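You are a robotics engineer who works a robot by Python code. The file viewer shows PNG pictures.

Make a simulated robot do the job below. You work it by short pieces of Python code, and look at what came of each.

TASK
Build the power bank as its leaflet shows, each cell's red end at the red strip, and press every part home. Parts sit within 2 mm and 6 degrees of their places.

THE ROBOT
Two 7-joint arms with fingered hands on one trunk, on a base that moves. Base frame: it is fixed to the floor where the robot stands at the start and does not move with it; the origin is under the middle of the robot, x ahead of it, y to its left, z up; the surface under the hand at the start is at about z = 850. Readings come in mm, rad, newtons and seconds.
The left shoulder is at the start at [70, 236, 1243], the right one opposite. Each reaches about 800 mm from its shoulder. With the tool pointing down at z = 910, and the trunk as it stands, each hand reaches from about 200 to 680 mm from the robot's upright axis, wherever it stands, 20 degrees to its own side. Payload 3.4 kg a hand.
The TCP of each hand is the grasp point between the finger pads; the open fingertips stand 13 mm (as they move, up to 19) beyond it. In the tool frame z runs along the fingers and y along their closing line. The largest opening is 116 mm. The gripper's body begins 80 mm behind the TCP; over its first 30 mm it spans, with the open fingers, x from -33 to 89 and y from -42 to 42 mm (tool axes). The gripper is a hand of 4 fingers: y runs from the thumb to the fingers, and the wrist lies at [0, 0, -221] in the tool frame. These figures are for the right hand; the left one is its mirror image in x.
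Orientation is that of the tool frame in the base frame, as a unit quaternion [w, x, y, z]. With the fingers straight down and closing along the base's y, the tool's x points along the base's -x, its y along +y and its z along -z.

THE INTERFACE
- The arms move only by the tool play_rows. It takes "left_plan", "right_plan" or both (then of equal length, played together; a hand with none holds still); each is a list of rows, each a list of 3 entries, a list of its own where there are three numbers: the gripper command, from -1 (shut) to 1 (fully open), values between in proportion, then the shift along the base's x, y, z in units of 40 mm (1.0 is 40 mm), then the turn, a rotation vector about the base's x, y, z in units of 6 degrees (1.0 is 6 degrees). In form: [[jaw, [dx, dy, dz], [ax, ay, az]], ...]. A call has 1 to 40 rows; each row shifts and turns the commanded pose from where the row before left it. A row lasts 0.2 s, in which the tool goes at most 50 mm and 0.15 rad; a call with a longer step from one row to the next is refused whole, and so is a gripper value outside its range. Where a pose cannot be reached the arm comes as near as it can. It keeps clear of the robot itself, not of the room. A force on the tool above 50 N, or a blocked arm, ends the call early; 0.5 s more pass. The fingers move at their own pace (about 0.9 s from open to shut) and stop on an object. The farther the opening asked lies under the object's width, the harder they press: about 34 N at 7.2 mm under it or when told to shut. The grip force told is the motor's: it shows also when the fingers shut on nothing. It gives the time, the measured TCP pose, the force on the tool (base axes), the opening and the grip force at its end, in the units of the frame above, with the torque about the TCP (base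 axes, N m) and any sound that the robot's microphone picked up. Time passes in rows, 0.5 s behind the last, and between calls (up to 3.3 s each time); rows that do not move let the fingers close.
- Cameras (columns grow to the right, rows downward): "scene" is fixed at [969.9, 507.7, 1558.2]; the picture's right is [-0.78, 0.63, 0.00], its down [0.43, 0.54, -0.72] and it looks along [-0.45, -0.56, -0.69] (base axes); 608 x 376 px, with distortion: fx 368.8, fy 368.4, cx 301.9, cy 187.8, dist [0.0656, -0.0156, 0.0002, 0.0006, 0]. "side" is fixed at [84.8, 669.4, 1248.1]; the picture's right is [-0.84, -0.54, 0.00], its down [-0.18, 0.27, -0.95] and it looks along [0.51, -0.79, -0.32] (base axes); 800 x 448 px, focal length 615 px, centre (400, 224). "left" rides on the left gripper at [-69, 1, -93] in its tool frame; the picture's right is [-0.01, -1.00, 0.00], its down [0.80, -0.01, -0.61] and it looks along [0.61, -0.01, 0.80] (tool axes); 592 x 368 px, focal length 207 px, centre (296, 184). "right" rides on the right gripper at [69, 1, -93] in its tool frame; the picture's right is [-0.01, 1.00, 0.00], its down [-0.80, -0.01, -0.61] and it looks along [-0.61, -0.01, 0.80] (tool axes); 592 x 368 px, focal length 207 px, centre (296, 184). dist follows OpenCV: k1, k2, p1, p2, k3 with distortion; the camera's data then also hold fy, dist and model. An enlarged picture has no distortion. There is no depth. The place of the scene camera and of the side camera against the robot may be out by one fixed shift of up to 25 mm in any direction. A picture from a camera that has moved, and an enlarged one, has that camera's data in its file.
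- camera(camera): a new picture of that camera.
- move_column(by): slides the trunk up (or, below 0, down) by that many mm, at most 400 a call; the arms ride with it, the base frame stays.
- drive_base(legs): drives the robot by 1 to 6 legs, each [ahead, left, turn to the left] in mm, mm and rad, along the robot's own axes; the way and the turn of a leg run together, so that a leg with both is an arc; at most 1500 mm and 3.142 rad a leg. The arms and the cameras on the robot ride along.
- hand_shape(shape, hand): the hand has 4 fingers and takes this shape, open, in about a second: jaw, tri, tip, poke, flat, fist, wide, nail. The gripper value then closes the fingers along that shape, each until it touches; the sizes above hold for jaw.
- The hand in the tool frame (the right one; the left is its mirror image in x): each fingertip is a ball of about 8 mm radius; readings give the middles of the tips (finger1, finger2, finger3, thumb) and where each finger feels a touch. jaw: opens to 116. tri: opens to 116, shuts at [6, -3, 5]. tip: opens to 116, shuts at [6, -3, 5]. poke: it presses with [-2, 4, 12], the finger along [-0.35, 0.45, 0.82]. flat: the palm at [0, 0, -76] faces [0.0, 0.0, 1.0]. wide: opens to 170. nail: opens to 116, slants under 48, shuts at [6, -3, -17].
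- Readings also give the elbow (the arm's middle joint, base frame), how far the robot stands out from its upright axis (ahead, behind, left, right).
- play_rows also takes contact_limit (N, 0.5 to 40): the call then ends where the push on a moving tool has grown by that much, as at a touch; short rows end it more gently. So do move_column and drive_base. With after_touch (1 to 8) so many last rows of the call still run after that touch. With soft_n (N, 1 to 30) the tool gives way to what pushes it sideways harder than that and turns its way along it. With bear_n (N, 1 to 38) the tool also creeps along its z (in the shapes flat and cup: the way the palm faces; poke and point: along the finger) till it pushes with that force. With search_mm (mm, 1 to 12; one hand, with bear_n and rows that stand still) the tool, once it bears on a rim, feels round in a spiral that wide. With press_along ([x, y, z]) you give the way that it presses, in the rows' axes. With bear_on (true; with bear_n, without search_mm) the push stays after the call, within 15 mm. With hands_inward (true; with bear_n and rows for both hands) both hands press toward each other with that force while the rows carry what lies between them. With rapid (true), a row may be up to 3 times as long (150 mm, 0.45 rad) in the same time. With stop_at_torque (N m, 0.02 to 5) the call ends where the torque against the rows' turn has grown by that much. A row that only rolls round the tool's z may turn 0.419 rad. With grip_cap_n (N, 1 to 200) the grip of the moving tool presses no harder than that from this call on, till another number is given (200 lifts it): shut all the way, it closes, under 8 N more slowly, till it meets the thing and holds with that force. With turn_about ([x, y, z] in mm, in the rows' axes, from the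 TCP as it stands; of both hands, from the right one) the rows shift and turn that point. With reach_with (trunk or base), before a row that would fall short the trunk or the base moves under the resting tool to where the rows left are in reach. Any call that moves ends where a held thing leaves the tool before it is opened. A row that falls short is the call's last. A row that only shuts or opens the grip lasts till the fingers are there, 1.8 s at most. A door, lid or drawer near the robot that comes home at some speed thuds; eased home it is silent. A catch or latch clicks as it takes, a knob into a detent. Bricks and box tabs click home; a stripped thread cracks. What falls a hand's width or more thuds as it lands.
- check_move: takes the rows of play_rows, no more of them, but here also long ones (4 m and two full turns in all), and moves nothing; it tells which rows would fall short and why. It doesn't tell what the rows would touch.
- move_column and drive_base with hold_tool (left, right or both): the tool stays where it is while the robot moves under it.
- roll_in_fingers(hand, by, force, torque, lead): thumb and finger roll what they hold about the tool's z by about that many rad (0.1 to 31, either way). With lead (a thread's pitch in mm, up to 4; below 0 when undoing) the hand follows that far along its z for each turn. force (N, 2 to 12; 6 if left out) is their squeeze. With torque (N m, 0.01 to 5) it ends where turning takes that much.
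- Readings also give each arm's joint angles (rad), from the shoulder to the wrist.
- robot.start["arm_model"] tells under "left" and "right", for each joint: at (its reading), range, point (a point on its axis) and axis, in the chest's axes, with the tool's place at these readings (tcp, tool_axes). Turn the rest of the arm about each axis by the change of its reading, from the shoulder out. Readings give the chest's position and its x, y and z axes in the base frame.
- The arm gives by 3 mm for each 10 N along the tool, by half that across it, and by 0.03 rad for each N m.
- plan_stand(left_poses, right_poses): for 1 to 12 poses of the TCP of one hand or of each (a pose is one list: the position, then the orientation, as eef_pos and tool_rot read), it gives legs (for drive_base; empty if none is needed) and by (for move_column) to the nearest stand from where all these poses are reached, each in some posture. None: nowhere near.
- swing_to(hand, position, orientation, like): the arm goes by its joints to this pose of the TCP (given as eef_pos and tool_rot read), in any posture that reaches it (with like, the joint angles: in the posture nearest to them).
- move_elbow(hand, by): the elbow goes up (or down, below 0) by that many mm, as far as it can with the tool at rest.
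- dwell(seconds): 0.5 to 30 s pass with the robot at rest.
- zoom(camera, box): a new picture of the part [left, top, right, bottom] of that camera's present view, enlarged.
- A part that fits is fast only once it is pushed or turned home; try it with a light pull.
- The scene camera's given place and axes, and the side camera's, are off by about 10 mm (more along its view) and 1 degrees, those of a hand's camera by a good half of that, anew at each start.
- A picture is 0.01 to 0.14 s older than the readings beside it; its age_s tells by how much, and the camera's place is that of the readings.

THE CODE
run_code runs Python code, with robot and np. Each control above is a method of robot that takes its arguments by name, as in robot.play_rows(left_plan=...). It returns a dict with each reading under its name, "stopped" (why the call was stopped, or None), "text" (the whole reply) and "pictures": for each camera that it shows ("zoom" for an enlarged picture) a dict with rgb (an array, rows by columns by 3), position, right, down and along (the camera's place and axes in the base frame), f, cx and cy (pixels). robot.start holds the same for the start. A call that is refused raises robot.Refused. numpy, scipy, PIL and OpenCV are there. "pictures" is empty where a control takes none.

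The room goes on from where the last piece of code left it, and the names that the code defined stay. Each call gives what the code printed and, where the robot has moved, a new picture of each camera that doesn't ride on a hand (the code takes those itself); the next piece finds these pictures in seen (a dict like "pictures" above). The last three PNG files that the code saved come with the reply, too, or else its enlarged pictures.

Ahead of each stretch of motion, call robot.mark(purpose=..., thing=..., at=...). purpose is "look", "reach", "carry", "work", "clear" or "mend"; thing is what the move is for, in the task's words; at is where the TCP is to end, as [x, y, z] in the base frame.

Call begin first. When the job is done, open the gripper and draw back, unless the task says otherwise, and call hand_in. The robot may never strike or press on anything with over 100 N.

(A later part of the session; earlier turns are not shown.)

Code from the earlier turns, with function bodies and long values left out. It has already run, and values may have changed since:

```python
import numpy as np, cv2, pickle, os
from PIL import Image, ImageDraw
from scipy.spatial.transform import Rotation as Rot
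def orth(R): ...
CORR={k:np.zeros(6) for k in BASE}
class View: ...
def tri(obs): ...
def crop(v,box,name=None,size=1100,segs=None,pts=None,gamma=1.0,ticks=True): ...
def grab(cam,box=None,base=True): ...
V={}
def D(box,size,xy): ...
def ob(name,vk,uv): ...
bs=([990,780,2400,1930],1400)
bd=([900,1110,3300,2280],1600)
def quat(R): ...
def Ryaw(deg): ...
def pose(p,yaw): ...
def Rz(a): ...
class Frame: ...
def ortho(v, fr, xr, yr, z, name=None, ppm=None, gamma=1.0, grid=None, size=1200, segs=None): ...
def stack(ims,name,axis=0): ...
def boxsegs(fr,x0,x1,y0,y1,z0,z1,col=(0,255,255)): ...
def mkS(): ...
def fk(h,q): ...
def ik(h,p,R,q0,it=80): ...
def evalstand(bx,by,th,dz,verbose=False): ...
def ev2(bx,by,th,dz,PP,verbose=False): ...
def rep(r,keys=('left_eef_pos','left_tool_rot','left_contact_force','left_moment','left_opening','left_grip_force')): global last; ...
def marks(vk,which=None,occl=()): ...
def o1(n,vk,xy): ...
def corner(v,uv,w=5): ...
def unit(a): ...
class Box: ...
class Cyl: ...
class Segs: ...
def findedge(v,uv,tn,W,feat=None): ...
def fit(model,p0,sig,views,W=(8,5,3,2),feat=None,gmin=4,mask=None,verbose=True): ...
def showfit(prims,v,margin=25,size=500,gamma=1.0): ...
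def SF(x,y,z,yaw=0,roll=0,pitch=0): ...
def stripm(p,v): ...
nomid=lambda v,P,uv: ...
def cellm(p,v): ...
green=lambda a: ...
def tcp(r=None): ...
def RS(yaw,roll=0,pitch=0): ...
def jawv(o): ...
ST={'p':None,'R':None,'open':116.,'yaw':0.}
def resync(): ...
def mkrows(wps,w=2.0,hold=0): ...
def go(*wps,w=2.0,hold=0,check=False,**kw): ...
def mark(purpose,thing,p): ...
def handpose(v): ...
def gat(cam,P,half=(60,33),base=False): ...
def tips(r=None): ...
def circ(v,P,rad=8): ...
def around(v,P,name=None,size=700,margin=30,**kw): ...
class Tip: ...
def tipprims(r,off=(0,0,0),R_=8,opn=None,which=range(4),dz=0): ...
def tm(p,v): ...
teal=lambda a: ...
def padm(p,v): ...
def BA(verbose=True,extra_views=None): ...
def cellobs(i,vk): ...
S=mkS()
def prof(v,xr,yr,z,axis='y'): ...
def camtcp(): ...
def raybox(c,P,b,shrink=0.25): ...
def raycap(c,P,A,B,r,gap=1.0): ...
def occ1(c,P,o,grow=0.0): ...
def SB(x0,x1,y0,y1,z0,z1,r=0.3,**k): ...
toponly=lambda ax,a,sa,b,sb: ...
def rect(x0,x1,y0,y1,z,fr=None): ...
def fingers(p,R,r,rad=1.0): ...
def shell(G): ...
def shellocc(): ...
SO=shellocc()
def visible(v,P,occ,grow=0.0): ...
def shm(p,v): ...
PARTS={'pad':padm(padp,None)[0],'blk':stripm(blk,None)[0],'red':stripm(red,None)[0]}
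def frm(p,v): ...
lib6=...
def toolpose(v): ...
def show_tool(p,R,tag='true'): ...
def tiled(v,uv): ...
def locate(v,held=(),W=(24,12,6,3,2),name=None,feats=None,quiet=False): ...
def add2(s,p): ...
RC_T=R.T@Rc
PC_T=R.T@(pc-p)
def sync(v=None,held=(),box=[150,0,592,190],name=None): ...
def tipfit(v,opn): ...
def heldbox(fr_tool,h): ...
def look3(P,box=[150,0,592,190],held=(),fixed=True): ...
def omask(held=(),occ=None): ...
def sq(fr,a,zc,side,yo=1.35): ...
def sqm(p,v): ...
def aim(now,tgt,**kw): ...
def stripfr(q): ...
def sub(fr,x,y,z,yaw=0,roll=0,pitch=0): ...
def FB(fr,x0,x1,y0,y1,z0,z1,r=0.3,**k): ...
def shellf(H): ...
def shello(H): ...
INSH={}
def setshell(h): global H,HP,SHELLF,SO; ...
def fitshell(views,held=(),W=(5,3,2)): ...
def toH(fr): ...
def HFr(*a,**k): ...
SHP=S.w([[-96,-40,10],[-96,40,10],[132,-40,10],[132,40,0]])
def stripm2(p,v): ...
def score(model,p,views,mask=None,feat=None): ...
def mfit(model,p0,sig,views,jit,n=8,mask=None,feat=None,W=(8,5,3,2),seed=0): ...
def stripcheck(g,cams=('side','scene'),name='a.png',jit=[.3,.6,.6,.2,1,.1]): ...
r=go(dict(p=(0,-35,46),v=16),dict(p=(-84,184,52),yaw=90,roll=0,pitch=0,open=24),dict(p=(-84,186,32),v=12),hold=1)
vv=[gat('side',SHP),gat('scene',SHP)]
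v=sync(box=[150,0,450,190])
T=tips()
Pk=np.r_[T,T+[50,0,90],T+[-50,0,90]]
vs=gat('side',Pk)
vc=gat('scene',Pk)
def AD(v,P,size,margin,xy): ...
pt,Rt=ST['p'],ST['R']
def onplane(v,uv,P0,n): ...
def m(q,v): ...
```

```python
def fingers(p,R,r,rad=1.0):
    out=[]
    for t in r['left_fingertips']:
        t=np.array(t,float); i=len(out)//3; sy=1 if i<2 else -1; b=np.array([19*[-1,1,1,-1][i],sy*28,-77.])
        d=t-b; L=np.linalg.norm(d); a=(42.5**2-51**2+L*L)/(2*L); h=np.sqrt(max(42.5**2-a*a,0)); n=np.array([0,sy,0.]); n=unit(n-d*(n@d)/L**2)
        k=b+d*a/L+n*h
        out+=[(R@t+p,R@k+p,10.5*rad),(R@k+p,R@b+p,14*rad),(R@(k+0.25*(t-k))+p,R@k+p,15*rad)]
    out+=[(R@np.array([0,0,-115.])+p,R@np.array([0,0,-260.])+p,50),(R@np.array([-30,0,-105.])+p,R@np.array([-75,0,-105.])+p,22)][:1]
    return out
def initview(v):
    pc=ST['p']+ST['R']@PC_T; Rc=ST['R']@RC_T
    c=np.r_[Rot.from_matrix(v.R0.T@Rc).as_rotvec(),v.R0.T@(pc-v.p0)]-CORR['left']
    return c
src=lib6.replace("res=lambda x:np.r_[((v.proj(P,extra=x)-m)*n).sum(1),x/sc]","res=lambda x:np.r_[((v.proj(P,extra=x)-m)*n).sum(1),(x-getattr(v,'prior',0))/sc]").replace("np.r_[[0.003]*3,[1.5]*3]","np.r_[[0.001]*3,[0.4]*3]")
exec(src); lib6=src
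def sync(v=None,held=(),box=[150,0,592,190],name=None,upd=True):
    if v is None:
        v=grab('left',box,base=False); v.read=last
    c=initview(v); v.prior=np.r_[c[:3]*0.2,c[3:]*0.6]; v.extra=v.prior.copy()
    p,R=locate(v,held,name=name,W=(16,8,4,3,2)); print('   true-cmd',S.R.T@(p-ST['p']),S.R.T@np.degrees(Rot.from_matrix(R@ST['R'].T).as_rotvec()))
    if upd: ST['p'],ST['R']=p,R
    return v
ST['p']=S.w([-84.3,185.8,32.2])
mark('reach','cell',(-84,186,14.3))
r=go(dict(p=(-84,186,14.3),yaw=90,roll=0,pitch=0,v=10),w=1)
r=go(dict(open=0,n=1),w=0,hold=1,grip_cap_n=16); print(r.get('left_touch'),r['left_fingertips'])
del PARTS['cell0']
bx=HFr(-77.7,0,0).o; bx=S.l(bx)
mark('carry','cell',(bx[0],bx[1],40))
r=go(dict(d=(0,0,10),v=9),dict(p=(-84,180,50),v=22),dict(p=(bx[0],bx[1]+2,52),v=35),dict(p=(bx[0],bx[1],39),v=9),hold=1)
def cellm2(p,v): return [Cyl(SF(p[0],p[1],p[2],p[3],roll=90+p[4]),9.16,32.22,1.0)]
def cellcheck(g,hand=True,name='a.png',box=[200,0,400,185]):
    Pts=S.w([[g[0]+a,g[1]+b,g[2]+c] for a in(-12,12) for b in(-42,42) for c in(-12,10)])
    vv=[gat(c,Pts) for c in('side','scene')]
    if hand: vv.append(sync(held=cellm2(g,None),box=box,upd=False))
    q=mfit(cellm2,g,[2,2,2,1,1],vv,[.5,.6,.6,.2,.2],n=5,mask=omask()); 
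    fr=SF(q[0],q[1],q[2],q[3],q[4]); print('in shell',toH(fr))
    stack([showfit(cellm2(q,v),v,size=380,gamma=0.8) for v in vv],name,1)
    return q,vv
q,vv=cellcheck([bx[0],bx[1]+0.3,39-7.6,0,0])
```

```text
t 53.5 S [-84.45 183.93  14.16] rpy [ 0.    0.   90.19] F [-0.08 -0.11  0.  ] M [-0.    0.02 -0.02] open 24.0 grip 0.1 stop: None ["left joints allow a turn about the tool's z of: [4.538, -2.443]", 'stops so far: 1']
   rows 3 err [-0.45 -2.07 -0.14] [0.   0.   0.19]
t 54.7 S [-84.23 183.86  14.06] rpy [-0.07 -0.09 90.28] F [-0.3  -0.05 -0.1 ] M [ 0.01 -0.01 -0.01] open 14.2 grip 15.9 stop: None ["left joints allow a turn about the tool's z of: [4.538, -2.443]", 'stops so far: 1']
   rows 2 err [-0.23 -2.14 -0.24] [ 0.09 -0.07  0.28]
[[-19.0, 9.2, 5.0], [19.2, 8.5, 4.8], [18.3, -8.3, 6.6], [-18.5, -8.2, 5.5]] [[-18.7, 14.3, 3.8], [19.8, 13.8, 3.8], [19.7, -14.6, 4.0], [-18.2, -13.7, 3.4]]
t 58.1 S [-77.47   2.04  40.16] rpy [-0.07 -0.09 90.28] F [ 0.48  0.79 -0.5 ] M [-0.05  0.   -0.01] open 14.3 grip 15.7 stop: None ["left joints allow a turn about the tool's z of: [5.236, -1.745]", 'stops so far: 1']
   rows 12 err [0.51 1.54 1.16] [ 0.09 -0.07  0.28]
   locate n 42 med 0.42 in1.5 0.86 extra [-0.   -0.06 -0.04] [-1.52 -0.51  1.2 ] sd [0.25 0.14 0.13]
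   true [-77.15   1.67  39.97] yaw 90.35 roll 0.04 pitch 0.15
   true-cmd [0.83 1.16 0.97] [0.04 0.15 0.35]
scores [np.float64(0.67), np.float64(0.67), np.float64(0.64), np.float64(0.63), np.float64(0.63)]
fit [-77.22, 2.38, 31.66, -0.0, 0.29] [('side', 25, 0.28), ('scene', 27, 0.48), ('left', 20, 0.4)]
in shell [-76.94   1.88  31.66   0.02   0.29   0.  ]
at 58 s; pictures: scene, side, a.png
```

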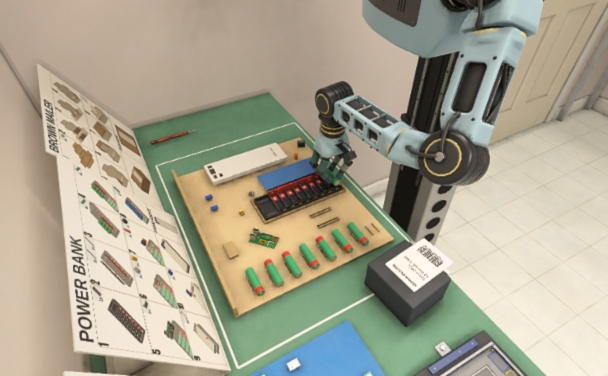

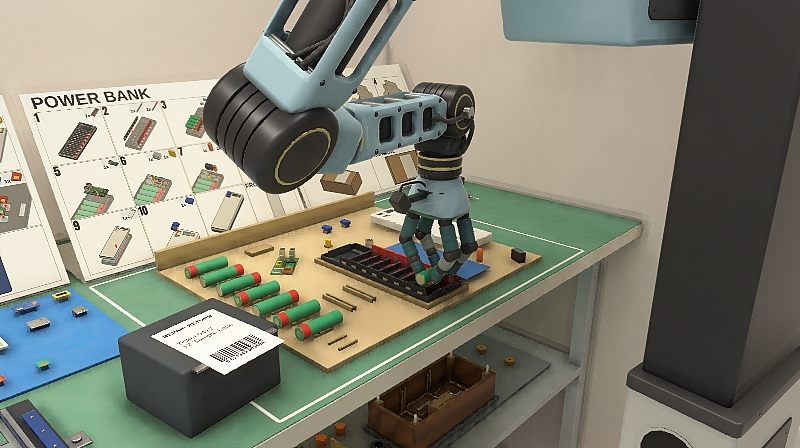

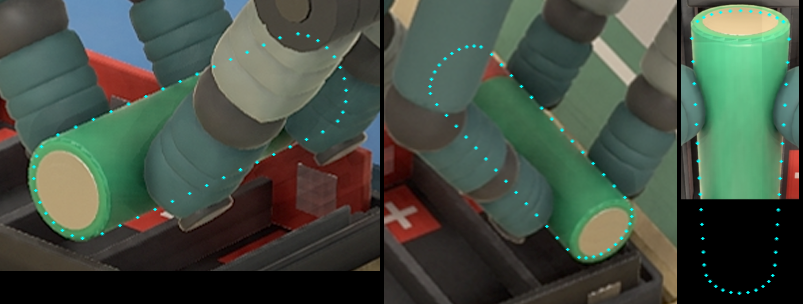

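```python
class Ring:
    def __init__(s,fr,R,z,mode,sgn=1): s.fr=fr;s.Rr=R;s.z=z;s.mode=mode;s.sgn=sgn
    def plan(s,c):
        cl=s.fr.l(c); a0=np.arctan2(cl[1],cl[0])
        if s.mode=='face': return np.linspace(0,2*np.pi,20,endpoint=False) if cl[2]*s.sgn>abs(s.z)+8 else np.zeros(0)
        return a0+np.linspace(-1.1,1.1,11)
    def pts(s,c,a):
        return s.fr.w(np.c_[s.Rr*np.cos(a),s.Rr*np.sin(a),0*a+s.z]),np.c_[-np.sin(a),np.cos(a),0*a]@s.fr.R.T
CD=[7,-32.3,3.9,32.5,21,9.16,32.22,-0.3,1.0]
def cellprims(fr,cd=None):
    cd=CD if cd is None else cd   # local +z = plus end
    return [Cyl(sub(fr,0,0,cd[7]),cd[5],cd[6],cd[8]),Ring(fr,cd[0],cd[1],'face',-1),Ring(fr,cd[2],cd[3],'face',1),Ring(fr,cd[5],cd[4],'side')]
REDY=[-1,1,1,-1,1,-1,-1,1]
def cm(p,v):
    out=[]
    for i in (4,5,6,7): out+=cellprims(SF(-84.1+44*i,186,6.68,0 if REDY[i]<0 else 180,roll=90),p)
    return out
CD=fit(cm,CD,[1]*8+[.5],[V[k] for k in('side0','scene0','left1','right1','left2')],W=(5,3,2))
def cellm2(p,v): return cellprims(SF(p[0],p[1],p[2],p[3],roll=90+p[4]))
q=mfit(cellm2,[-77.2,2.6,31.6,0,0],[2,2,2,1,1],vv,[.5,.8,.6,.2,.2],n=8,mask=omask()); print(toH(SF(q[0],q[1],q[2],q[3],q[4])))
stack([showfit(cellm2(q,v),v,size=450,gamma=0.8) for v in vv],'a.png',1);
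```

```text
fit [7.01, -32.5, 3.99, 32.5, 19.5, 9.16, 32.26, -0.29, 1.04] [('side', 324, 0.35), ('scene', 324, 0.25), ('left', 324, 0.23), ('right', 324, 0.25), ('left', 162, 0.5)]
scores [np.float64(0.9), np.float64(0.9), np.float64(0.9), np.float64(0.89), np.float64(0.89), np.float64(0.89), np.float64(0.89), np.float64(0.89)]
fit [-77.2, 3.28, 31.64, 0.05, 0.31] [('side', 48, 0.2), ('scene', 51, 0.25), ('left', 43, 0.39)]
[-76.92   2.78  31.64   0.07   0.31   0.  ]
at 58 s; pictures: a.png
```

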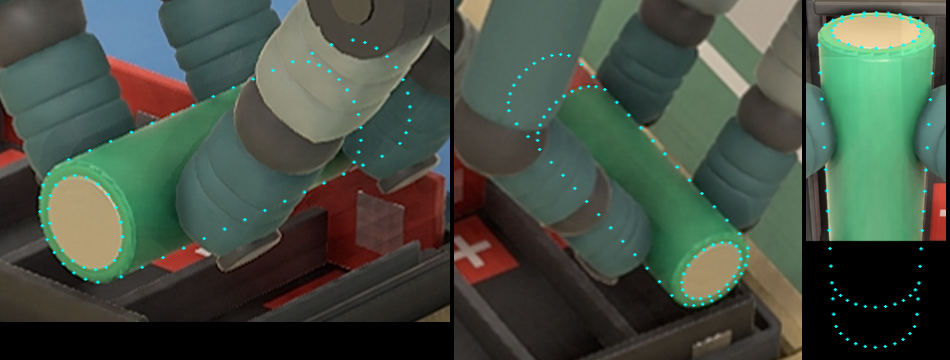

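```python
def cellfr(q): return SF(q[0],q[1],q[2],q[3],q[4])
d=S.l(HFr(-77.7,0,0).o)-np.r_[q[:2],0]; print(d)
mark('carry','cell',(-78,-1,28.5))
r=go(dict(d=(d[0],d[1],-0.8),n=2),dict(d=(0,0,-10.3),v=3),w=0.6,hold=1,contact_limit=4)
def cellcheck(g,hand=True,name='a.png',box=[200,0,400,185]):
    Pts=S.w([[g[0]+a,g[1]+b,g[2]+c] for a in(-12,12) for b in(-42,42) for c in(-12,10)])
    vv=[gat(c,Pts) for c in('side','scene')]
    if hand: vv.append(sync(held=cellm2(g,None)[:1],box=box,upd=False))
    q=mfit(cellm2,g,[2,2,2,1,1],vv,[.5,.9,.6,.2,.2],n=6,mask=omask()); 
    h=toH(SF(q[0],q[1],q[2],(q[3]+90)%180-90,q[4])); print('in shell',h)
    stack([showfit(cellm2(q,v),v,size=330,gamma=0.8) for v in vv],name,1)
    return q,vv
q,vv=cellcheck([-78,0.5,S.l(tcp()[0])[2]-8.3,0,0],hand=False)
```

```text
[-0.78 -2.78  0.  ]
t 59.9 S [-78.81  -3.35  29.76] rpy [-0.07 -0.09 90.28] F [ 0.76  0.33 -1.  ] M [-0.    0.02  0.01] open 14.3 grip 16.2 stop: None ["left joints allow a turn about the tool's z of: [5.236, -1.745]", 'heard: pop', 'stops so far: 1']
   rows 8 err [-0.05 -1.07  1.86] [ 0.09 -0.07  0.28]
scores [np.float64(0.91), np.float64(0.91), np.float64(0.9), np.float64(0.9), np.float64(0.9), np.float64(0.9)]
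fit [-78.6, -0.57, 20.86, 0.19, 0.32] [('side', 31, 0.22), ('scene', 36, 0.27)]
in shell [-78.32  -1.08  20.86   0.21   0.32   0.  ]
at 60 s; pictures: scene, side, a.png
```

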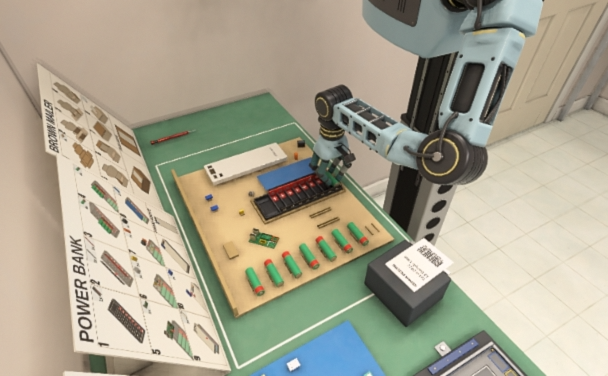

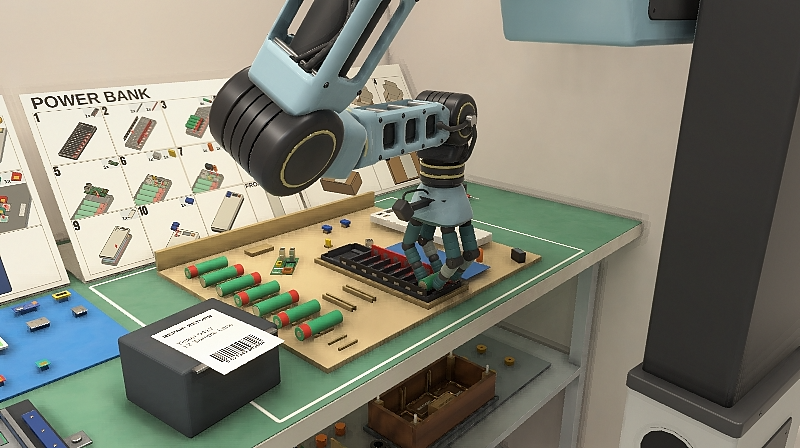

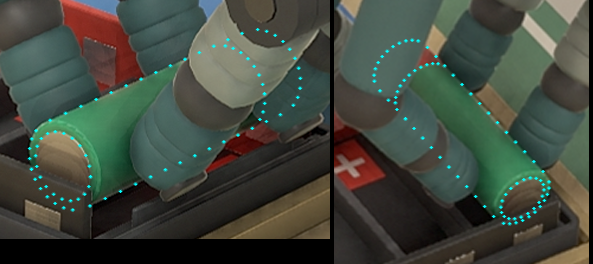

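```python
print(r['text'][-700:])
heldc=cellm2(q,None)[:1]
vv=[gat('side',np.r_[SHP,SHP+[0,0,15]]),gat('scene',np.r_[SHP,SHP+[0,0,15]])]; fitshell(vv,held=heldc)
def strips(vv,held=()):
    out={}
    for k,y in (('red',-34.7),('blk',34.8)):
        me=PARTS.pop(k)
        qq=mfit(stripm2,[HP[0],y+HP[1],10.2,0,0,0],[1,1,2,0.5,3,1],vv,[.2,.4,.8,.1,1.5,.2],n=5,mask=omask(held)); print(k,'in shell',toH(SF(*qq))); out[k]=qq
        PARTS[k]=me
    return out
sq_=strips(vv,heldc)
Image.fromarray(showfit(stripm2(sq_['red'],vv[0])+stripm2(sq_['blk'],vv[0]),vv[0],size=1200,gamma=0.7)).save('a.png')
```

```text
14, 0.99, 0.0]
right_contact_force: [0.2, 0.5, -1.1]
right_moment: [0.02, 0.04, 0.01]
right_opening: 115.7
right_grip_force: 0.0
right_shape: jaw
right_fingertips: [[19.1, 66.6, 5.1], [-18.8, 66.3, 4.9], [-19.2, -65.7, 5.2], [18.8, -66.4, 5.3]]
right_joint angles: [-0.218, 2.56, 0.604, 2.049, -0.623, 1.302, 2.344]
right_elbow: [241.9, -396.7, 1594.4]
left joints allow a turn about the tool's z of: [5.236, -1.745]
trunk travel left (down, up): [-875.0, 65.0]
robot x, y, heading: [202.4, 1.1, -0.278]
stands out: [423.0, 263.0, 407.0, 447.0]
chest position: [208.1, -1.9, 1367.1]
chest axes: [[0.9608, -0.2773, -0.0018], [0.2773, 0.9608, 0.0003], [0.0016, -0.0008, 1.0]]
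heard: pop
stops so far: 1
fit [-0.25, 0.49, -0.03] [('side', 116, 0.25), ('scene', 165, 0.01)]
scores [np.float64(0.83), np.float64(0.83), np.float64(0.83), np.float64(0.83), np.float64(0.83)]
fit [-0.29, -34.52, 9.76, -0.18, 0.99, 0.01] [('side', 77, 0.19), ('scene', 123, 0.2)]
red in shell [ -0.02 -35.01   9.76  -0.15   0.99   0.01]
scores [np.float64(0.9), np.float64(0.9), np.float64(0.89), np.float64(0.89), np.float64(0.89)]
fit [-0.26, 35.31, 10.07, 0.0, 0.12, -0.02] [('side', 79, 0.25), ('scene', 95, 0.22)]
blk in shell [-0.03 34.82 10.07  0.03  0.12 -0.02]
at 60 s; pictures: a.png
```

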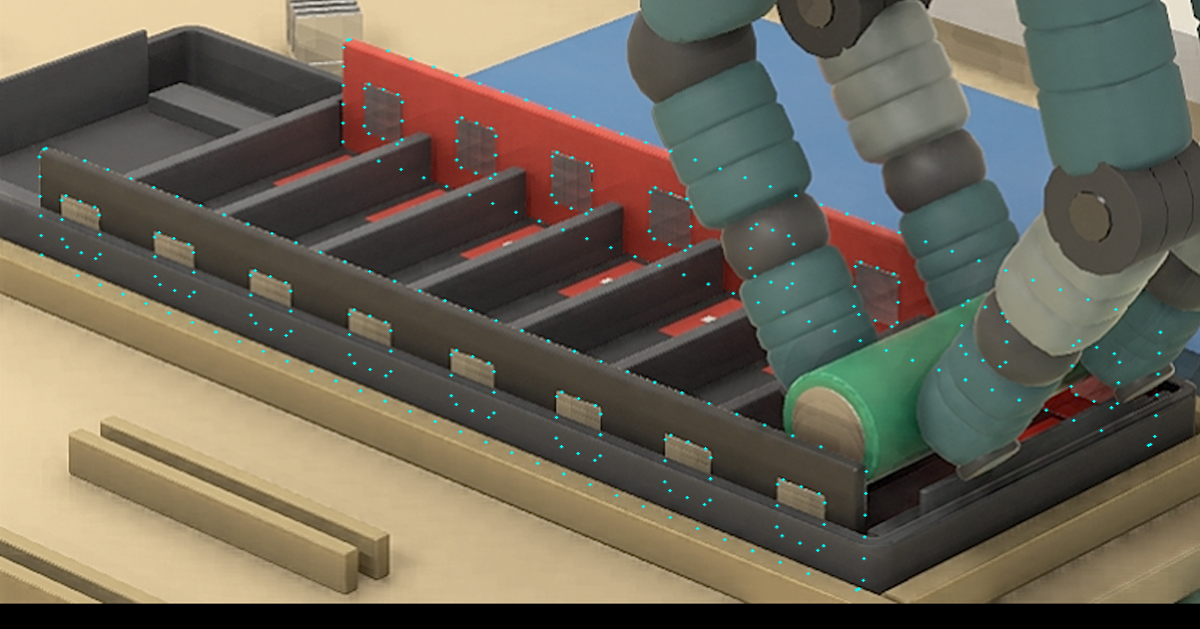

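```python
import glob
fs=sorted(glob.glob('*_zoom.png'),key=lambda s:int(s.split('_')[0])); print(len(fs),fs[-1])
im=Image.open(fs[-1]); print(im.info)
```

```text
Traceback (most recent call last):
  File "code58", line 3, in <module>
    fs=sorted(glob.glob('*_zoom.png'),key=lambda s:int(s.split('_')[0])); print(len(fs),fs[-1])
                                                                                        ~~^^^^
IndexError: list index out of range
at 60 s; pictures: none, as the robot has not moved
```

```python
print(os.getcwd(),os.listdir('.')[:30])
for k in ('side4','scene4'):
    w=V[k]; ys,xs=np.where(w.cover[::8,::8]); print(k,xs.min()*8,xs.max()*8,ys.min()*8,ys.max()*8)
w=V['side4']; box=[2250,1450,2560,1800]
def stripm3(p,v): return stripm2(p,v)
me=PARTS.pop('red')
mk=lambda v,P,uv: visible(v,P,SO+[PARTS['blk']])&visible(v,P,fingers(*tcp(w.read),w.read,1.0))&tiled(v,uv)
mk2=lambda v,P,uv: mk(v,P,uv)&tiled(w,uv)&visible(v,P,fingers(ST['p'],ST['R'],last,1.0))
for v_ in (w,vv[0]):
    try: print(toH(SF(*fit(stripm2,sq_['red'],[0.001,0.001,1,0.001,0.001,0.001],[v_],W=(4,3,2),mask=mk2,gmin=2))))
    except Exception as e: print(e)
PARTS['red']=me
stack([crop(w,box,None,600),crop(vv[0],box,None,600)],'a.png',1);
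```

```text
/workdir/runs/start0 ['now.json', '.link', 'lib3.py', '.new', 'a.png', 'lib4.py', '.mark', 'c.png', '.shown', 'lib6.py', 'lib.py', 'lib2.py', 'printed.txt', 'lib5.py', 'lib7.py', 'pics', 'b.png']
side4 1672 2464 1392 2024
scene4 1968 2560 1032 1400
fit [-0.29, -34.52, 9.86, -0.18, 0.99, 0.01] [('side', 37, 0.25)]
[ -0.02 -35.01   9.86  -0.15   0.99   0.01]
fit [-0.29, -34.52, 9.75, -0.18, 0.99, 0.01] [('side', 36, 0.25)]
[ -0.02 -35.01   9.75  -0.15   0.99   0.01]
at 60 s; pictures: a.png
```

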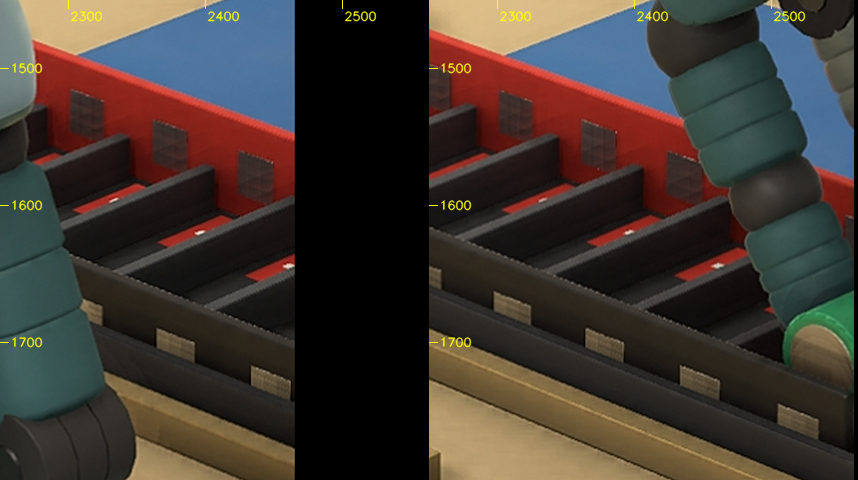

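```python
fs=sorted(glob.glob('pics/*zoom*.png'),key=os.path.getmtime); print(len(fs),fs[-1])
for f in fs[-45:]:
    im=Image.open(f); print(os.path.basename(f),im.size,str(im.info)[:150]) if f in fs[-2:] else None
```

```text
315 pics/123_zoom.png
031_zoom.png (800, 448) {}
123_zoom.png (592, 368) {}
at 60 s; pictures: none, as the robot has not moved
```

```python
al=sorted(os.listdir('pics')); print(len(al),al[-12:], al[:8])
```

```text
752 ['377_scene.json', '377_scene.png', '377_side.json', '377_side.png', '378_zoom.json', '378_zoom.png', '379_zoom.json', '379_zoom.png', '380_zoom.json', '380_zoom.png', '381_zoom.json', '381_zoom.png'] ['000_left.json', '000_left.png', '000_right.json', '000_right.png', '000_scene.json', '000_scene.png', '000_side.json', '000_side.png']
at 60 s; pictures: none, as the robot has not moved
```

```python
import json
print(open('pics/381_zoom.json').read()[:600])
idx=[]
for f in al:
    if f.endswith('.json') and int(f[:3])>=320:
        j=json.load(open('pics/'+f)); idx.append((f[:-5],np.round(j.get('position',[0]))[0] if 'position' in j else None))
print([(a,int(b) if b is not None else None) for a,b in idx])
```

```text
{"position": [969.9, 507.7, 1558.2], "right": [-0.7803, 0.6254, 0.0], "down": [0.4322, 0.5393, -0.7228], "along": [-0.452, -0.564, -0.6911], "f": 2222.0, "cx": 324.5, "cy": 145.2, "age_s": 0.095}
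[('321_zoom', 85), ('322_zoom', 970), ('323_scene', 970), ('323_side', 85), ('326_zoom', 85), ('327_zoom', 970), ('328_scene', 970), ('328_side', 85), ('331_scene', 970), ('331_side', 85), ('333_zoom', 85), ('334_zoom', 85), ('335_zoom', 970), ('336_zoom', 510), ('337_zoom', 510), ('338_zoom', 510), ('339_zoom', 510), ('340_zoom', 510), ('341_zoom', 510), ('342_zoom', 510), ('343_zoom', 510), ('344_zoom', 510), ('345_zoom', 510), ('346_zoom', 510), ('347_zoom', 510), ('348_zoom', 510), ('349_zoom', 510), ('350_zoom', 510), ('351_zoom', 510), ('352_zoom', 85), ('353_zoom', 85), ('354_zoom', 970), ('355_scene', 970), ('355_side', 85), ('359_zoom', 85), ('360_zoom', 970), ('361_zoom', 488), ('362_zoom', 488), ('363_zoom', 488), ('364_zoom', 488), ('365_zoom', 488), ('366_zoom', 488), ('367_zoom', 488), ('368_zoom', 488), ('369_zoom', 488), ('370_zoom', 488), ('371_zoom', 488), ('372_zoom', 488), ('373_scene', 970), ('373_side', 85), ('375_zoom', 85), ('376_zoom', 970), ('377_scene', 970), ('377_side', 85), ('378_zoom', 85), ('379_zoom', 85), ('380_zoom', 970), ('381_zoom', 970)]
at 60 s; pictures: none, as the robot has not moved
```

```python
def loadview(cam,nums):
    v=View(cam)
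    for n in nums:
        j=json.load(open('pics/%03d_zoom.json'%n)); j['rgb']=np.array(Image.open('pics/%03d_zoom.png'%n).convert('RGB')); v.add(j)
    return v
old=[loadview('side',[333,334]),loadview('scene',[335])]
rd=V['side4'].read
for k in ('red','blk'):
    me=PARTS.pop(k)
    mk=lambda v,P,uv: visible(v,P,SO+list(PARTS.values()))&visible(v,P,fingers(*tcp(rd),rd,1.0))&tiled(v,uv)
    print(k,'before',toH(SF(*fit(stripm2,sq_[k],[1,1,2,0.5,3,1],old,W=(4,3,2),mask=mk,gmin=2))))
    print(k,'now   ',toH(SF(*sq_[k])))
    PARTS[k]=me
```

```text
fit [-0.29, -34.51, 9.86, -0.31, 0.81, 0.04] [('side', 119, 0.2), ('scene', 161, 0.17)]
red before [ -0.02 -35.     9.86  -0.28   0.81   0.04]
red now    [ -0.02 -35.01   9.76  -0.15   0.99   0.01]
fit [-0.26, 35.29, 10.06, -0.01, 0.44, -0.03] [('side', 31, 0.04), ('scene', 95, 0.22)]
blk before [-0.03 34.8  10.06  0.02  0.44 -0.03]
blk now    [-0.03 34.82 10.07  0.03  0.12 -0.02]
at 60 s; pictures: none, as the robot has not moved
```

```python
mark('mend','cell',(-84,185,15))
r=go(dict(d=(0.3,0.5,13),v=8),dict(p=(-78,2,52),v=20),dict(p=(-84,184,50),v=35),dict(p=(-84.2,185.2,24),v=12),hold=1)
q,vv=cellcheck([-84.2,186,15.7,0,0],hand=False)
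```

```text
t 63.0 S [-84.41 184.95  25.46] rpy [-0.31 -0.19 90.28] F [ 0.33 -0.15  0.7 ] M [0.   0.   0.01] open 14.8 grip 16.1 stop: None ["left joints allow a turn about the tool's z of: [4.538, -2.443]", 'stops so far: 1']
   rows 13 err [-0.21 -0.25  1.46] [ 0.19 -0.31  0.28]
scores [np.float64(0.89), np.float64(0.88), np.float64(0.88), np.float64(0.88), np.float64(0.88), np.float64(0.56)]
fit [-83.31, 187.96, 17.46, 0.04, 0.78] [('side', 44, 0.22), ('scene', 44, 0.21)]
in shell [-83.16 187.42  17.46   0.07   0.78   0.  ]
at 63 s; pictures: scene, side, a.png
```

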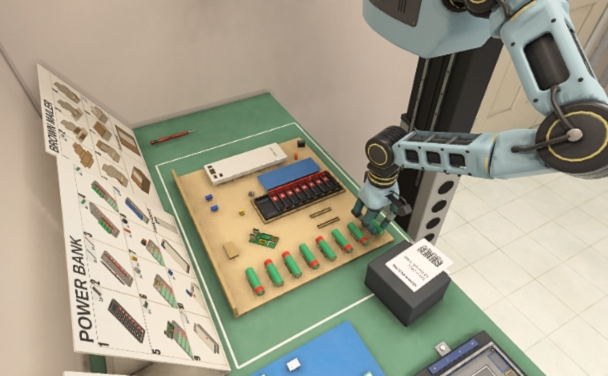

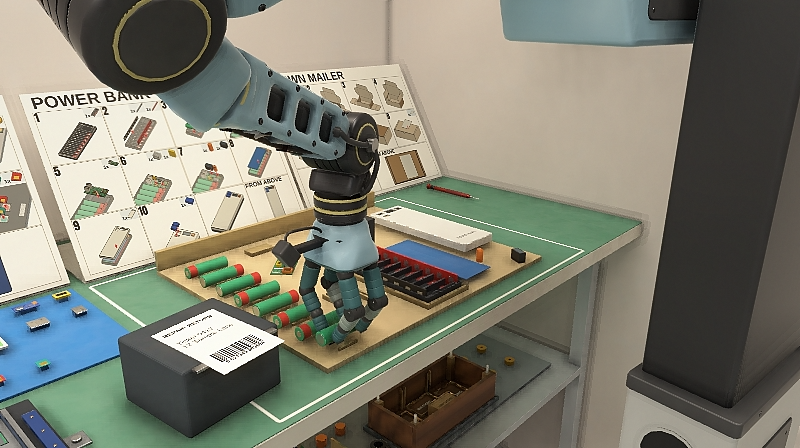

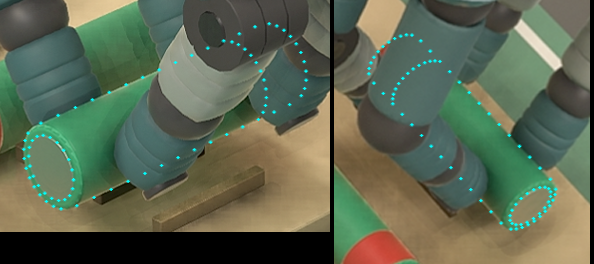

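```python
mark('mend','cell',(-85,184,14))
r=go(dict(d=(-0.8,-1.0,-5),v=4),dict(d=(0,0,-6.2),v=3),w=0.6,contact_limit=3)
mark('mend','red strip',(0,-34.5,34))
r=go(dict(open=24,n=1.5),dict(d=(0,0,24),v=14),dict(p=(0,-32,50),yaw=0,roll=0,pitch=0,open=14),dict(p=(0,-34.4,34),v=10),w=1.6,hold=1)
vv=[gat('side',np.r_[SHP,SHP+[0,0,15]]),gat('scene',np.r_[SHP,SHP+[0,0,15]])]; fitshell(vv)
v=sync(box=[130,0,460,125])
sq_=strips(vv)
q,vv=cellcheck([-84.1,186.5,6.7,0,0],hand=False); cell0q=q
```

```text
t 64.2 S [-83.18 183.63  15.76] rpy [-0.15 -0.17 90.12] F [-0.81 -0.03  1.4 ] M [-0.06 -0.01 -0.03] open 14.8 grip 16.5 stop: None ["left joints allow a turn about the tool's z of: [4.538, -2.443]", 'stops so far: 1']
   rows 4 err [ 1.82 -0.57  2.96] [ 0.17 -0.15  0.12]
t 68.7 S [  0.08 -34.94  36.16] rpy [0.  0.  0.3] F [ 0.2  -0.58  0.2 ] M [ 0.   -0.02 -0.03] open 13.5 grip 0.0 stop: None ["left joints allow a turn about the tool's z of: [3.142, -3.491]", 'stops so far: 1']
   rows 19 err [ 0.08 -0.54  2.16] [0.  0.  0.3]
fit [-0.26, 0.49, -0.02] [('side', 157, 0.25), ('scene', 204, 0.02)]
   locate n 128 med 0.56 in1.5 0.75 extra [-0.23 -0.05  0.06] [0.63 0.   0.75] sd [0.11 0.24 0.13]
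   true [  0.77 -35.94  35.48] yaw 0.26 roll 0.03 pitch 0.15
   true-cmd [ 0.77 -1.54  1.48] [0.03 0.15 0.26]
scores [np.float64(0.83), np.float64(0.83), np.float64(0.83), np.float64(0.83), np.float64(0.83)]
fit [-0.28, -34.52, 9.79, -0.18, 0.62, 0.02] [('side', 132, 0.22), ('scene', 127, 0.18)]
red in shell [ -0.   -35.01   9.79  -0.16   0.62   0.02]
scores [np.float64(0.93), np.float64(0.93), np.float64(0.93), np.float64(0.93), np.float64(0.93)]
fit [-0.28, 35.41, 10.04, 0.01, 1.47, 0.0] [('side', 79, 0.24), ('scene', 79, 0.24)]
blk in shell [-0.03 34.92 10.04  0.03  1.47  0.  ]
scores [np.float64(0.87), np.float64(0.87), np.float64(0.87), np.float64(0.87), np.float64(0.87), np.float64(0.87)]
fit [-83.19, 186.08, 6.78, 0.0, 0.12] [('side', 81, 0.27), ('scene', 81, 0.26)]
in shell [-82.98 185.56   6.78   0.02   0.12   0.  ]
at 69 s; pictures: scene, side, a.png
```

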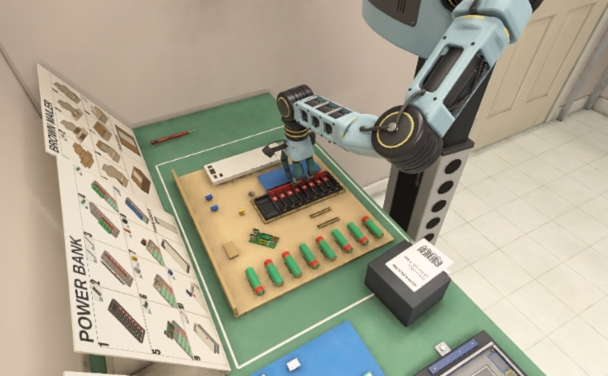

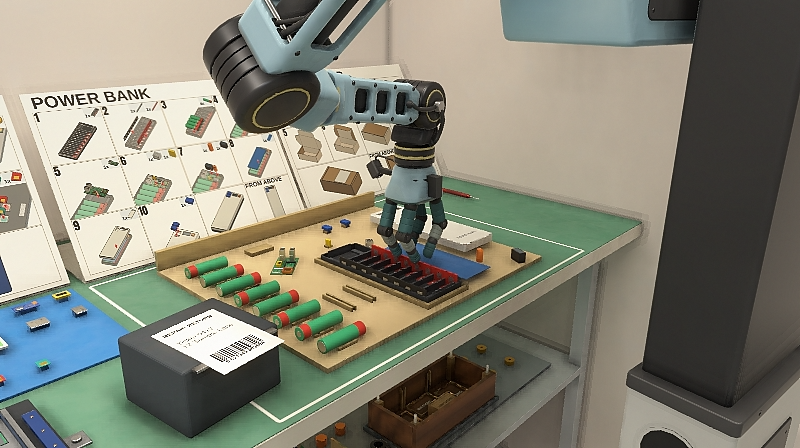

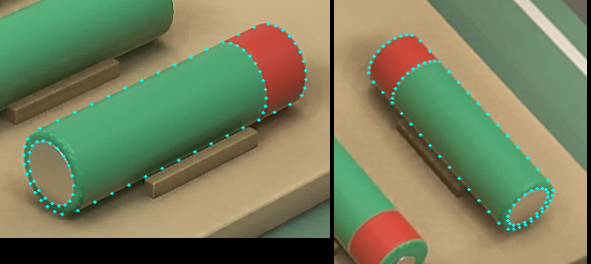

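```python
def seat(k,q,mk):
    h=toH(SF(*q)); INSH[k]=lambda H,h=h: mk(sub(H,*h)); setshell(HP)
for k in ('red','blk'): seat(k,sq_[k],lambda fr:Box(fr,[87.9,1.3,9.93],0.5))
PARTS['cell0']=cellm2(cell0q,None)[0]
ST['p']=S.w([0,-34.4,34]); ST['R']=RS(0)
v=sync(v,name='b.png')
mark('mend','red strip',(10.8,-34.5,22.6))
r=go(dict(p=(10.8,-34.5,28),yaw=0,roll=0,pitch=0,v=8),dict(p=(10.8,-34.5,22.3),v=4),w=1,contact_limit=4)
v=sync(box=[130,0,460,125])
```

```text
locate n 127 med 0.37 in1.5 0.88 extra [-0.15 -0.22 -0.06] [1.11 0.26 0.65] sd [0.09 0.31 0.14]
   true [  0.77 -36.11  35.61] yaw 0.26 roll 0.23 pitch 0.07
   true-cmd [ 0.77 -1.71  1.61] [0.23 0.07 0.26]
t 70.2 S [ 10.77 -32.16  22.96] rpy [-0.46 -0.04 -0.04] F [-0.05 -0.31  0.2 ] M [-0.    0.01 -0.01] open 13.5 grip 0.0 stop: None ["left joints allow a turn about the tool's z of: [3.142, -3.491]", 'stops so far: 1']
   rows 5 err [-0.03  2.34  0.66] [-0.46 -0.04 -0.04]
   locate n 70 med 0.45 in1.5 0.81 extra [-0.01 -0.35 -0.08] [ 2.81  0.46 -0.15] sd [0.23 0.13 0.12]
   true [ 11.07 -34.26  22.82] yaw -0.21 roll 0.06 pitch 0.02
   true-cmd [0.27 0.24 0.52] [ 0.06  0.02 -0.21]
at 70 s; pictures: scene, side, b.png
```

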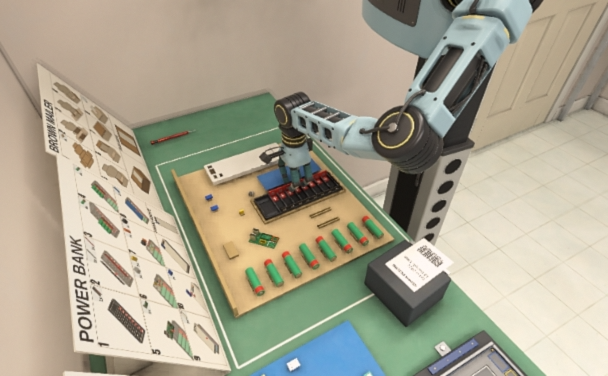

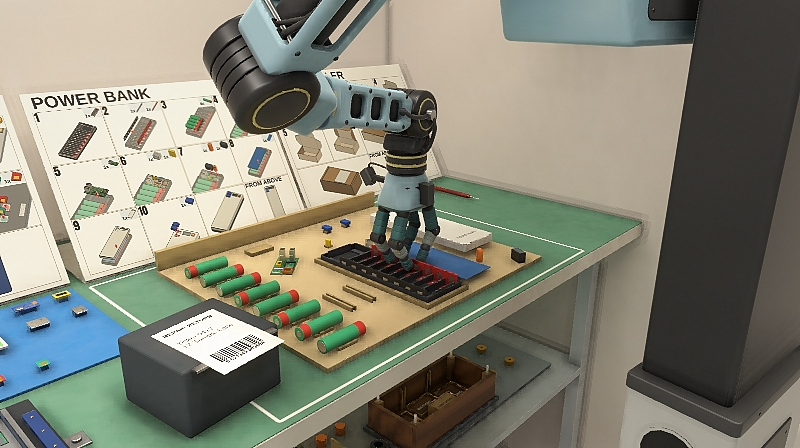

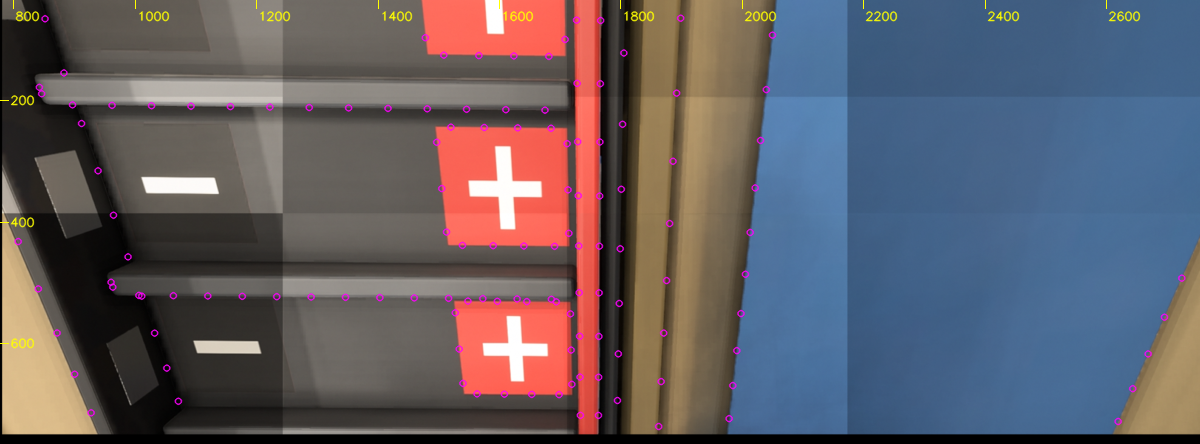

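```python
mark('mend','red strip',(11,-34.3,26))
r=go(dict(open=0,n=1),w=0,hold=1,grip_cap_n=16); print(r.get('left_touch'))
r=go(dict(d=(0,0,3.5),v=1.2),w=0,hold=2,contact_limit=4); print(r['left_mean force'] if 'left_mean force' in r else '')
vv=[gat('side',np.r_[SHP,SHP+[0,0,15]]),gat('scene',np.r_[SHP,SHP+[0,0,15]])]
def shell6(vv,held=()):
    def m(p,v): return shellf(SF(*p))
    return fit(m,[HP[0],HP[1],0,HP[2],0,0],[1,1,2,1,2,1],vv,W=(8,5,3,2),mask=omask(held),gmin=2)
shell6(vv)
me=PARTS.pop('red'); q=mfit(stripm2,[-0.3,-34.5,12,0,0,0],[1,1,2,0.5,3,1],vv,[.2,.4,1.2,.1,1.5,.2],n=6,mask=omask()); print(toH(SF(*q)))
Image.fromarray(showfit(stripm2(q,vv[0]),vv[0],size=900,gamma=0.7)).save('a.png')
```

```text
t 71.5 S [ 11.11 -33.62  24.16] rpy [-0.56 -0.16 -0.16] F [ 0.88 -2.29  2.  ] M [-0.04  0.03 -0.02] open 0.4 grip 16.5 stop: None ["left joints allow a turn about the tool's z of: [3.142, -3.491]", 'stops so far: 1']
   rows 2 err [0.04 0.63 1.34] [-0.62 -0.18  0.06]
[[-19.7, 1.9, 3.3], [19.0, 1.7, 4.4], [19.1, -1.4, 5.2], [-17.8, -1.2, 4.4]]
t 72.7 S [ 10.91 -33.05  25.76] rpy [-0.45 -0.15 -0.16] F [-0.81 -2.46 -0.8 ] M [-0.02 -0.02 -0.06] open 0.4 grip 16.0 stop: None ["left joints allow a turn about the tool's z of: [3.142, -3.491]", 'stops so far: 1']
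   rows 5 err [-0.16  1.21 -0.56] [-0.51 -0.17  0.06]
[-0.09, -2.08, -0.39]
fit [-0.32, 0.38, 1.39, -0.09, -1.92, 0.11] [('side', 153, 0.38), ('scene', 223, 0.1)]
scores [np.float64(0.88), np.float64(0.88), np.float64(0.88), np.float64(0.88), np.float64(0.88), np.float64(0.5)]
fit [-0.65, -33.45, 13.87, -0.06, -4.32, 0.33] [('side', 123, 0.22), ('scene', 98, 0.21)]
[ -0.37 -33.94  13.87  -0.04  -4.32   0.33]
at 73 s; pictures: scene, side, a.png
```

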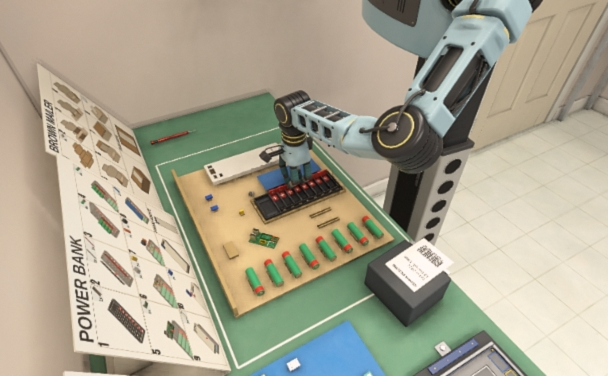

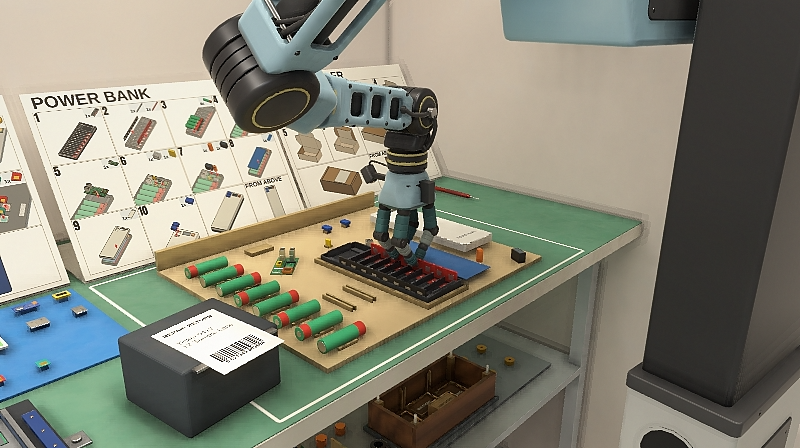

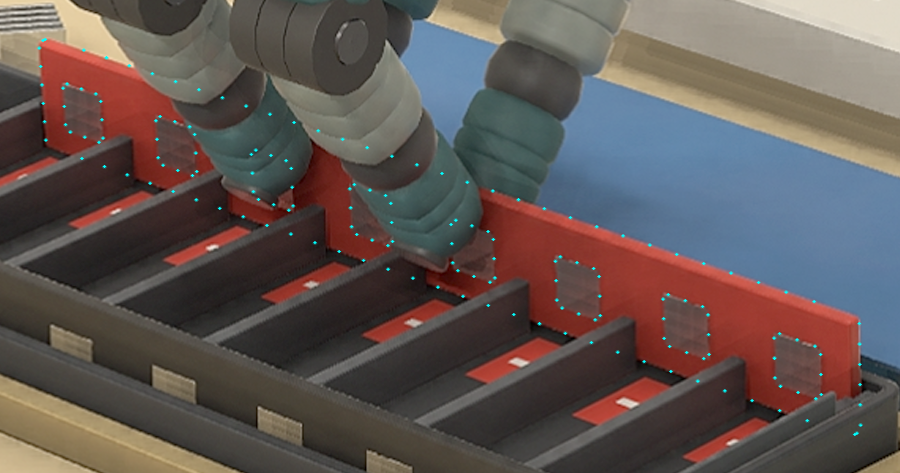

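```python
mark('mend','red strip',(11,-35,27))
r=go(dict(d=(0.2,-1.3,0.8),n=2),w=0,hold=2); print(r['left_mean force'])
vv=[gat('side',np.r_[SHP,SHP+[0,0,15]]),gat('scene',np.r_[SHP,SHP+[0,0,15]])]
h6=shell6(vv)
q=mfit(stripm2,[-0.3,-34.5,14.5,0,-2,0],[1,1,2,0.5,3,1],vv,[.2,.4,1.2,.1,1.5,.2],n=6,mask=omask()); 
H6=SF(*h6); print('rel',H6.l(SF(*q).o),q[3:]-h6[3:])
Image.fromarray(showfit(stripm2(q,vv[0]),vv[0],size=700,gamma=0.7)).save('a.png')
```

```text
t 73.5 S [ 11.28 -33.39  25.86] rpy [-0.45 -0.15 -0.16] F [ 0.51 -0.63  0.8 ] M [ 0.    0.   -0.03] open 0.4 grip 15.4 stop: None ["left joints allow a turn about the tool's z of: [3.142, -3.491]", 'stops so far: 1']
   rows 4 err [ 0.    2.16 -1.26] [-0.51 -0.17  0.06]
[-0.06, -0.86, -0.25]
fit [-0.32, 0.49, 0.04, 0.0, 0.12, 0.01] [('side', 171, 0.16), ('scene', 218, 0.04)]
scores [np.float64(0.91), np.float64(0.91), np.float64(0.91), np.float64(0.91), np.float64(0.91), np.float64(0.91)]
fit [-0.4, -33.52, 14.33, -0.03, -3.63, 0.39] [('side', 130, 0.22), ('scene', 106, 0.25)]
rel [ -0.08 -33.98  14.36] [-0.04 -3.76  0.39]
at 74 s; pictures: scene, side, a.png
```

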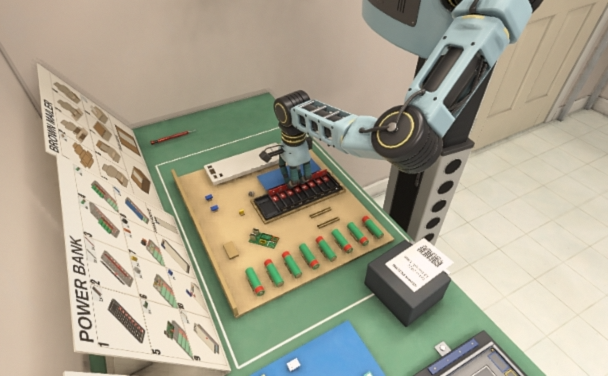

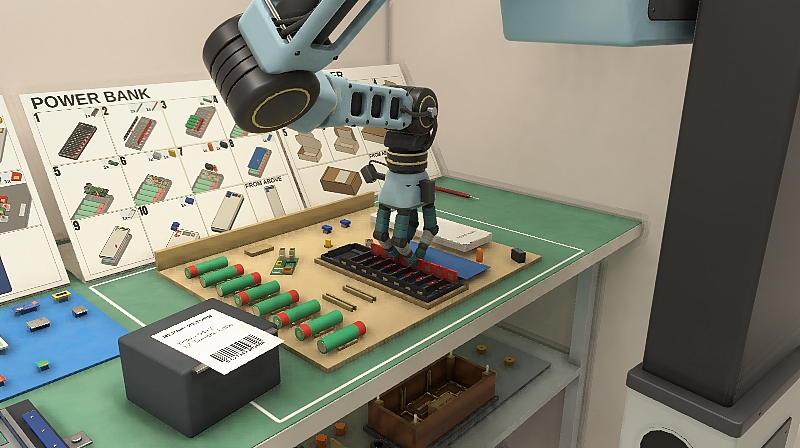

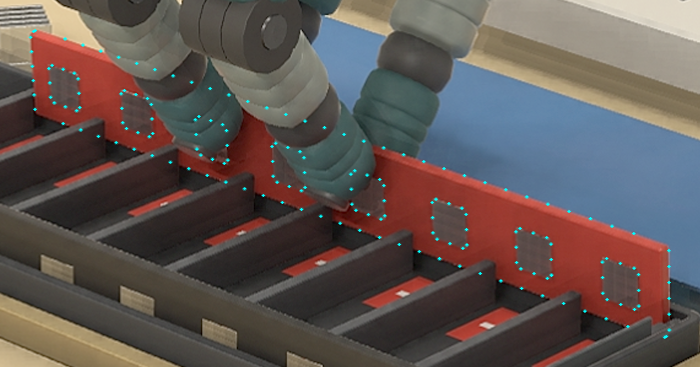

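```python
PARTS['red']=me
stp=(ST['p'].copy(),ST['R'].copy())
for dx in (2.8,1.5,0.3):
    v.extra=np.array([0,0,0,dx,0.3,0.]); v.prior=np.zeros(6); locate(v,W=(10,5,3,2),name='a.png' if dx==2.8 else None)
del PARTS['red']
```

```text
locate n 70 med 0.47 in1.5 0.81 extra [-0.01 -0.34 -0.08] [ 2.8   0.45 -0.15] sd [0.23 0.13 0.13]
   true [ 11.07 -34.26  22.82] yaw -0.21 roll 0.05 pitch 0.02
   locate n 76 med 0.35 in1.5 0.83 extra [-0.23 -0.02  0.02] [ 1.9   0.07 -0.4 ] sd [0.13 0.24 0.14]
   true [ 11.18 -34.    23.05] yaw -0.09 roll -0.27 pitch 0.24
   locate n 113 med 0.55 in1.5 0.91 extra [ 0.   -0.01  0.08] [-0.22  0.66 -0.58] sd [0.11 0.11 0.08]
   true [ 11.17 -31.9   23.26] yaw -0.13 roll -0.31 pitch 0.01
at 74 s; pictures: a.png
```

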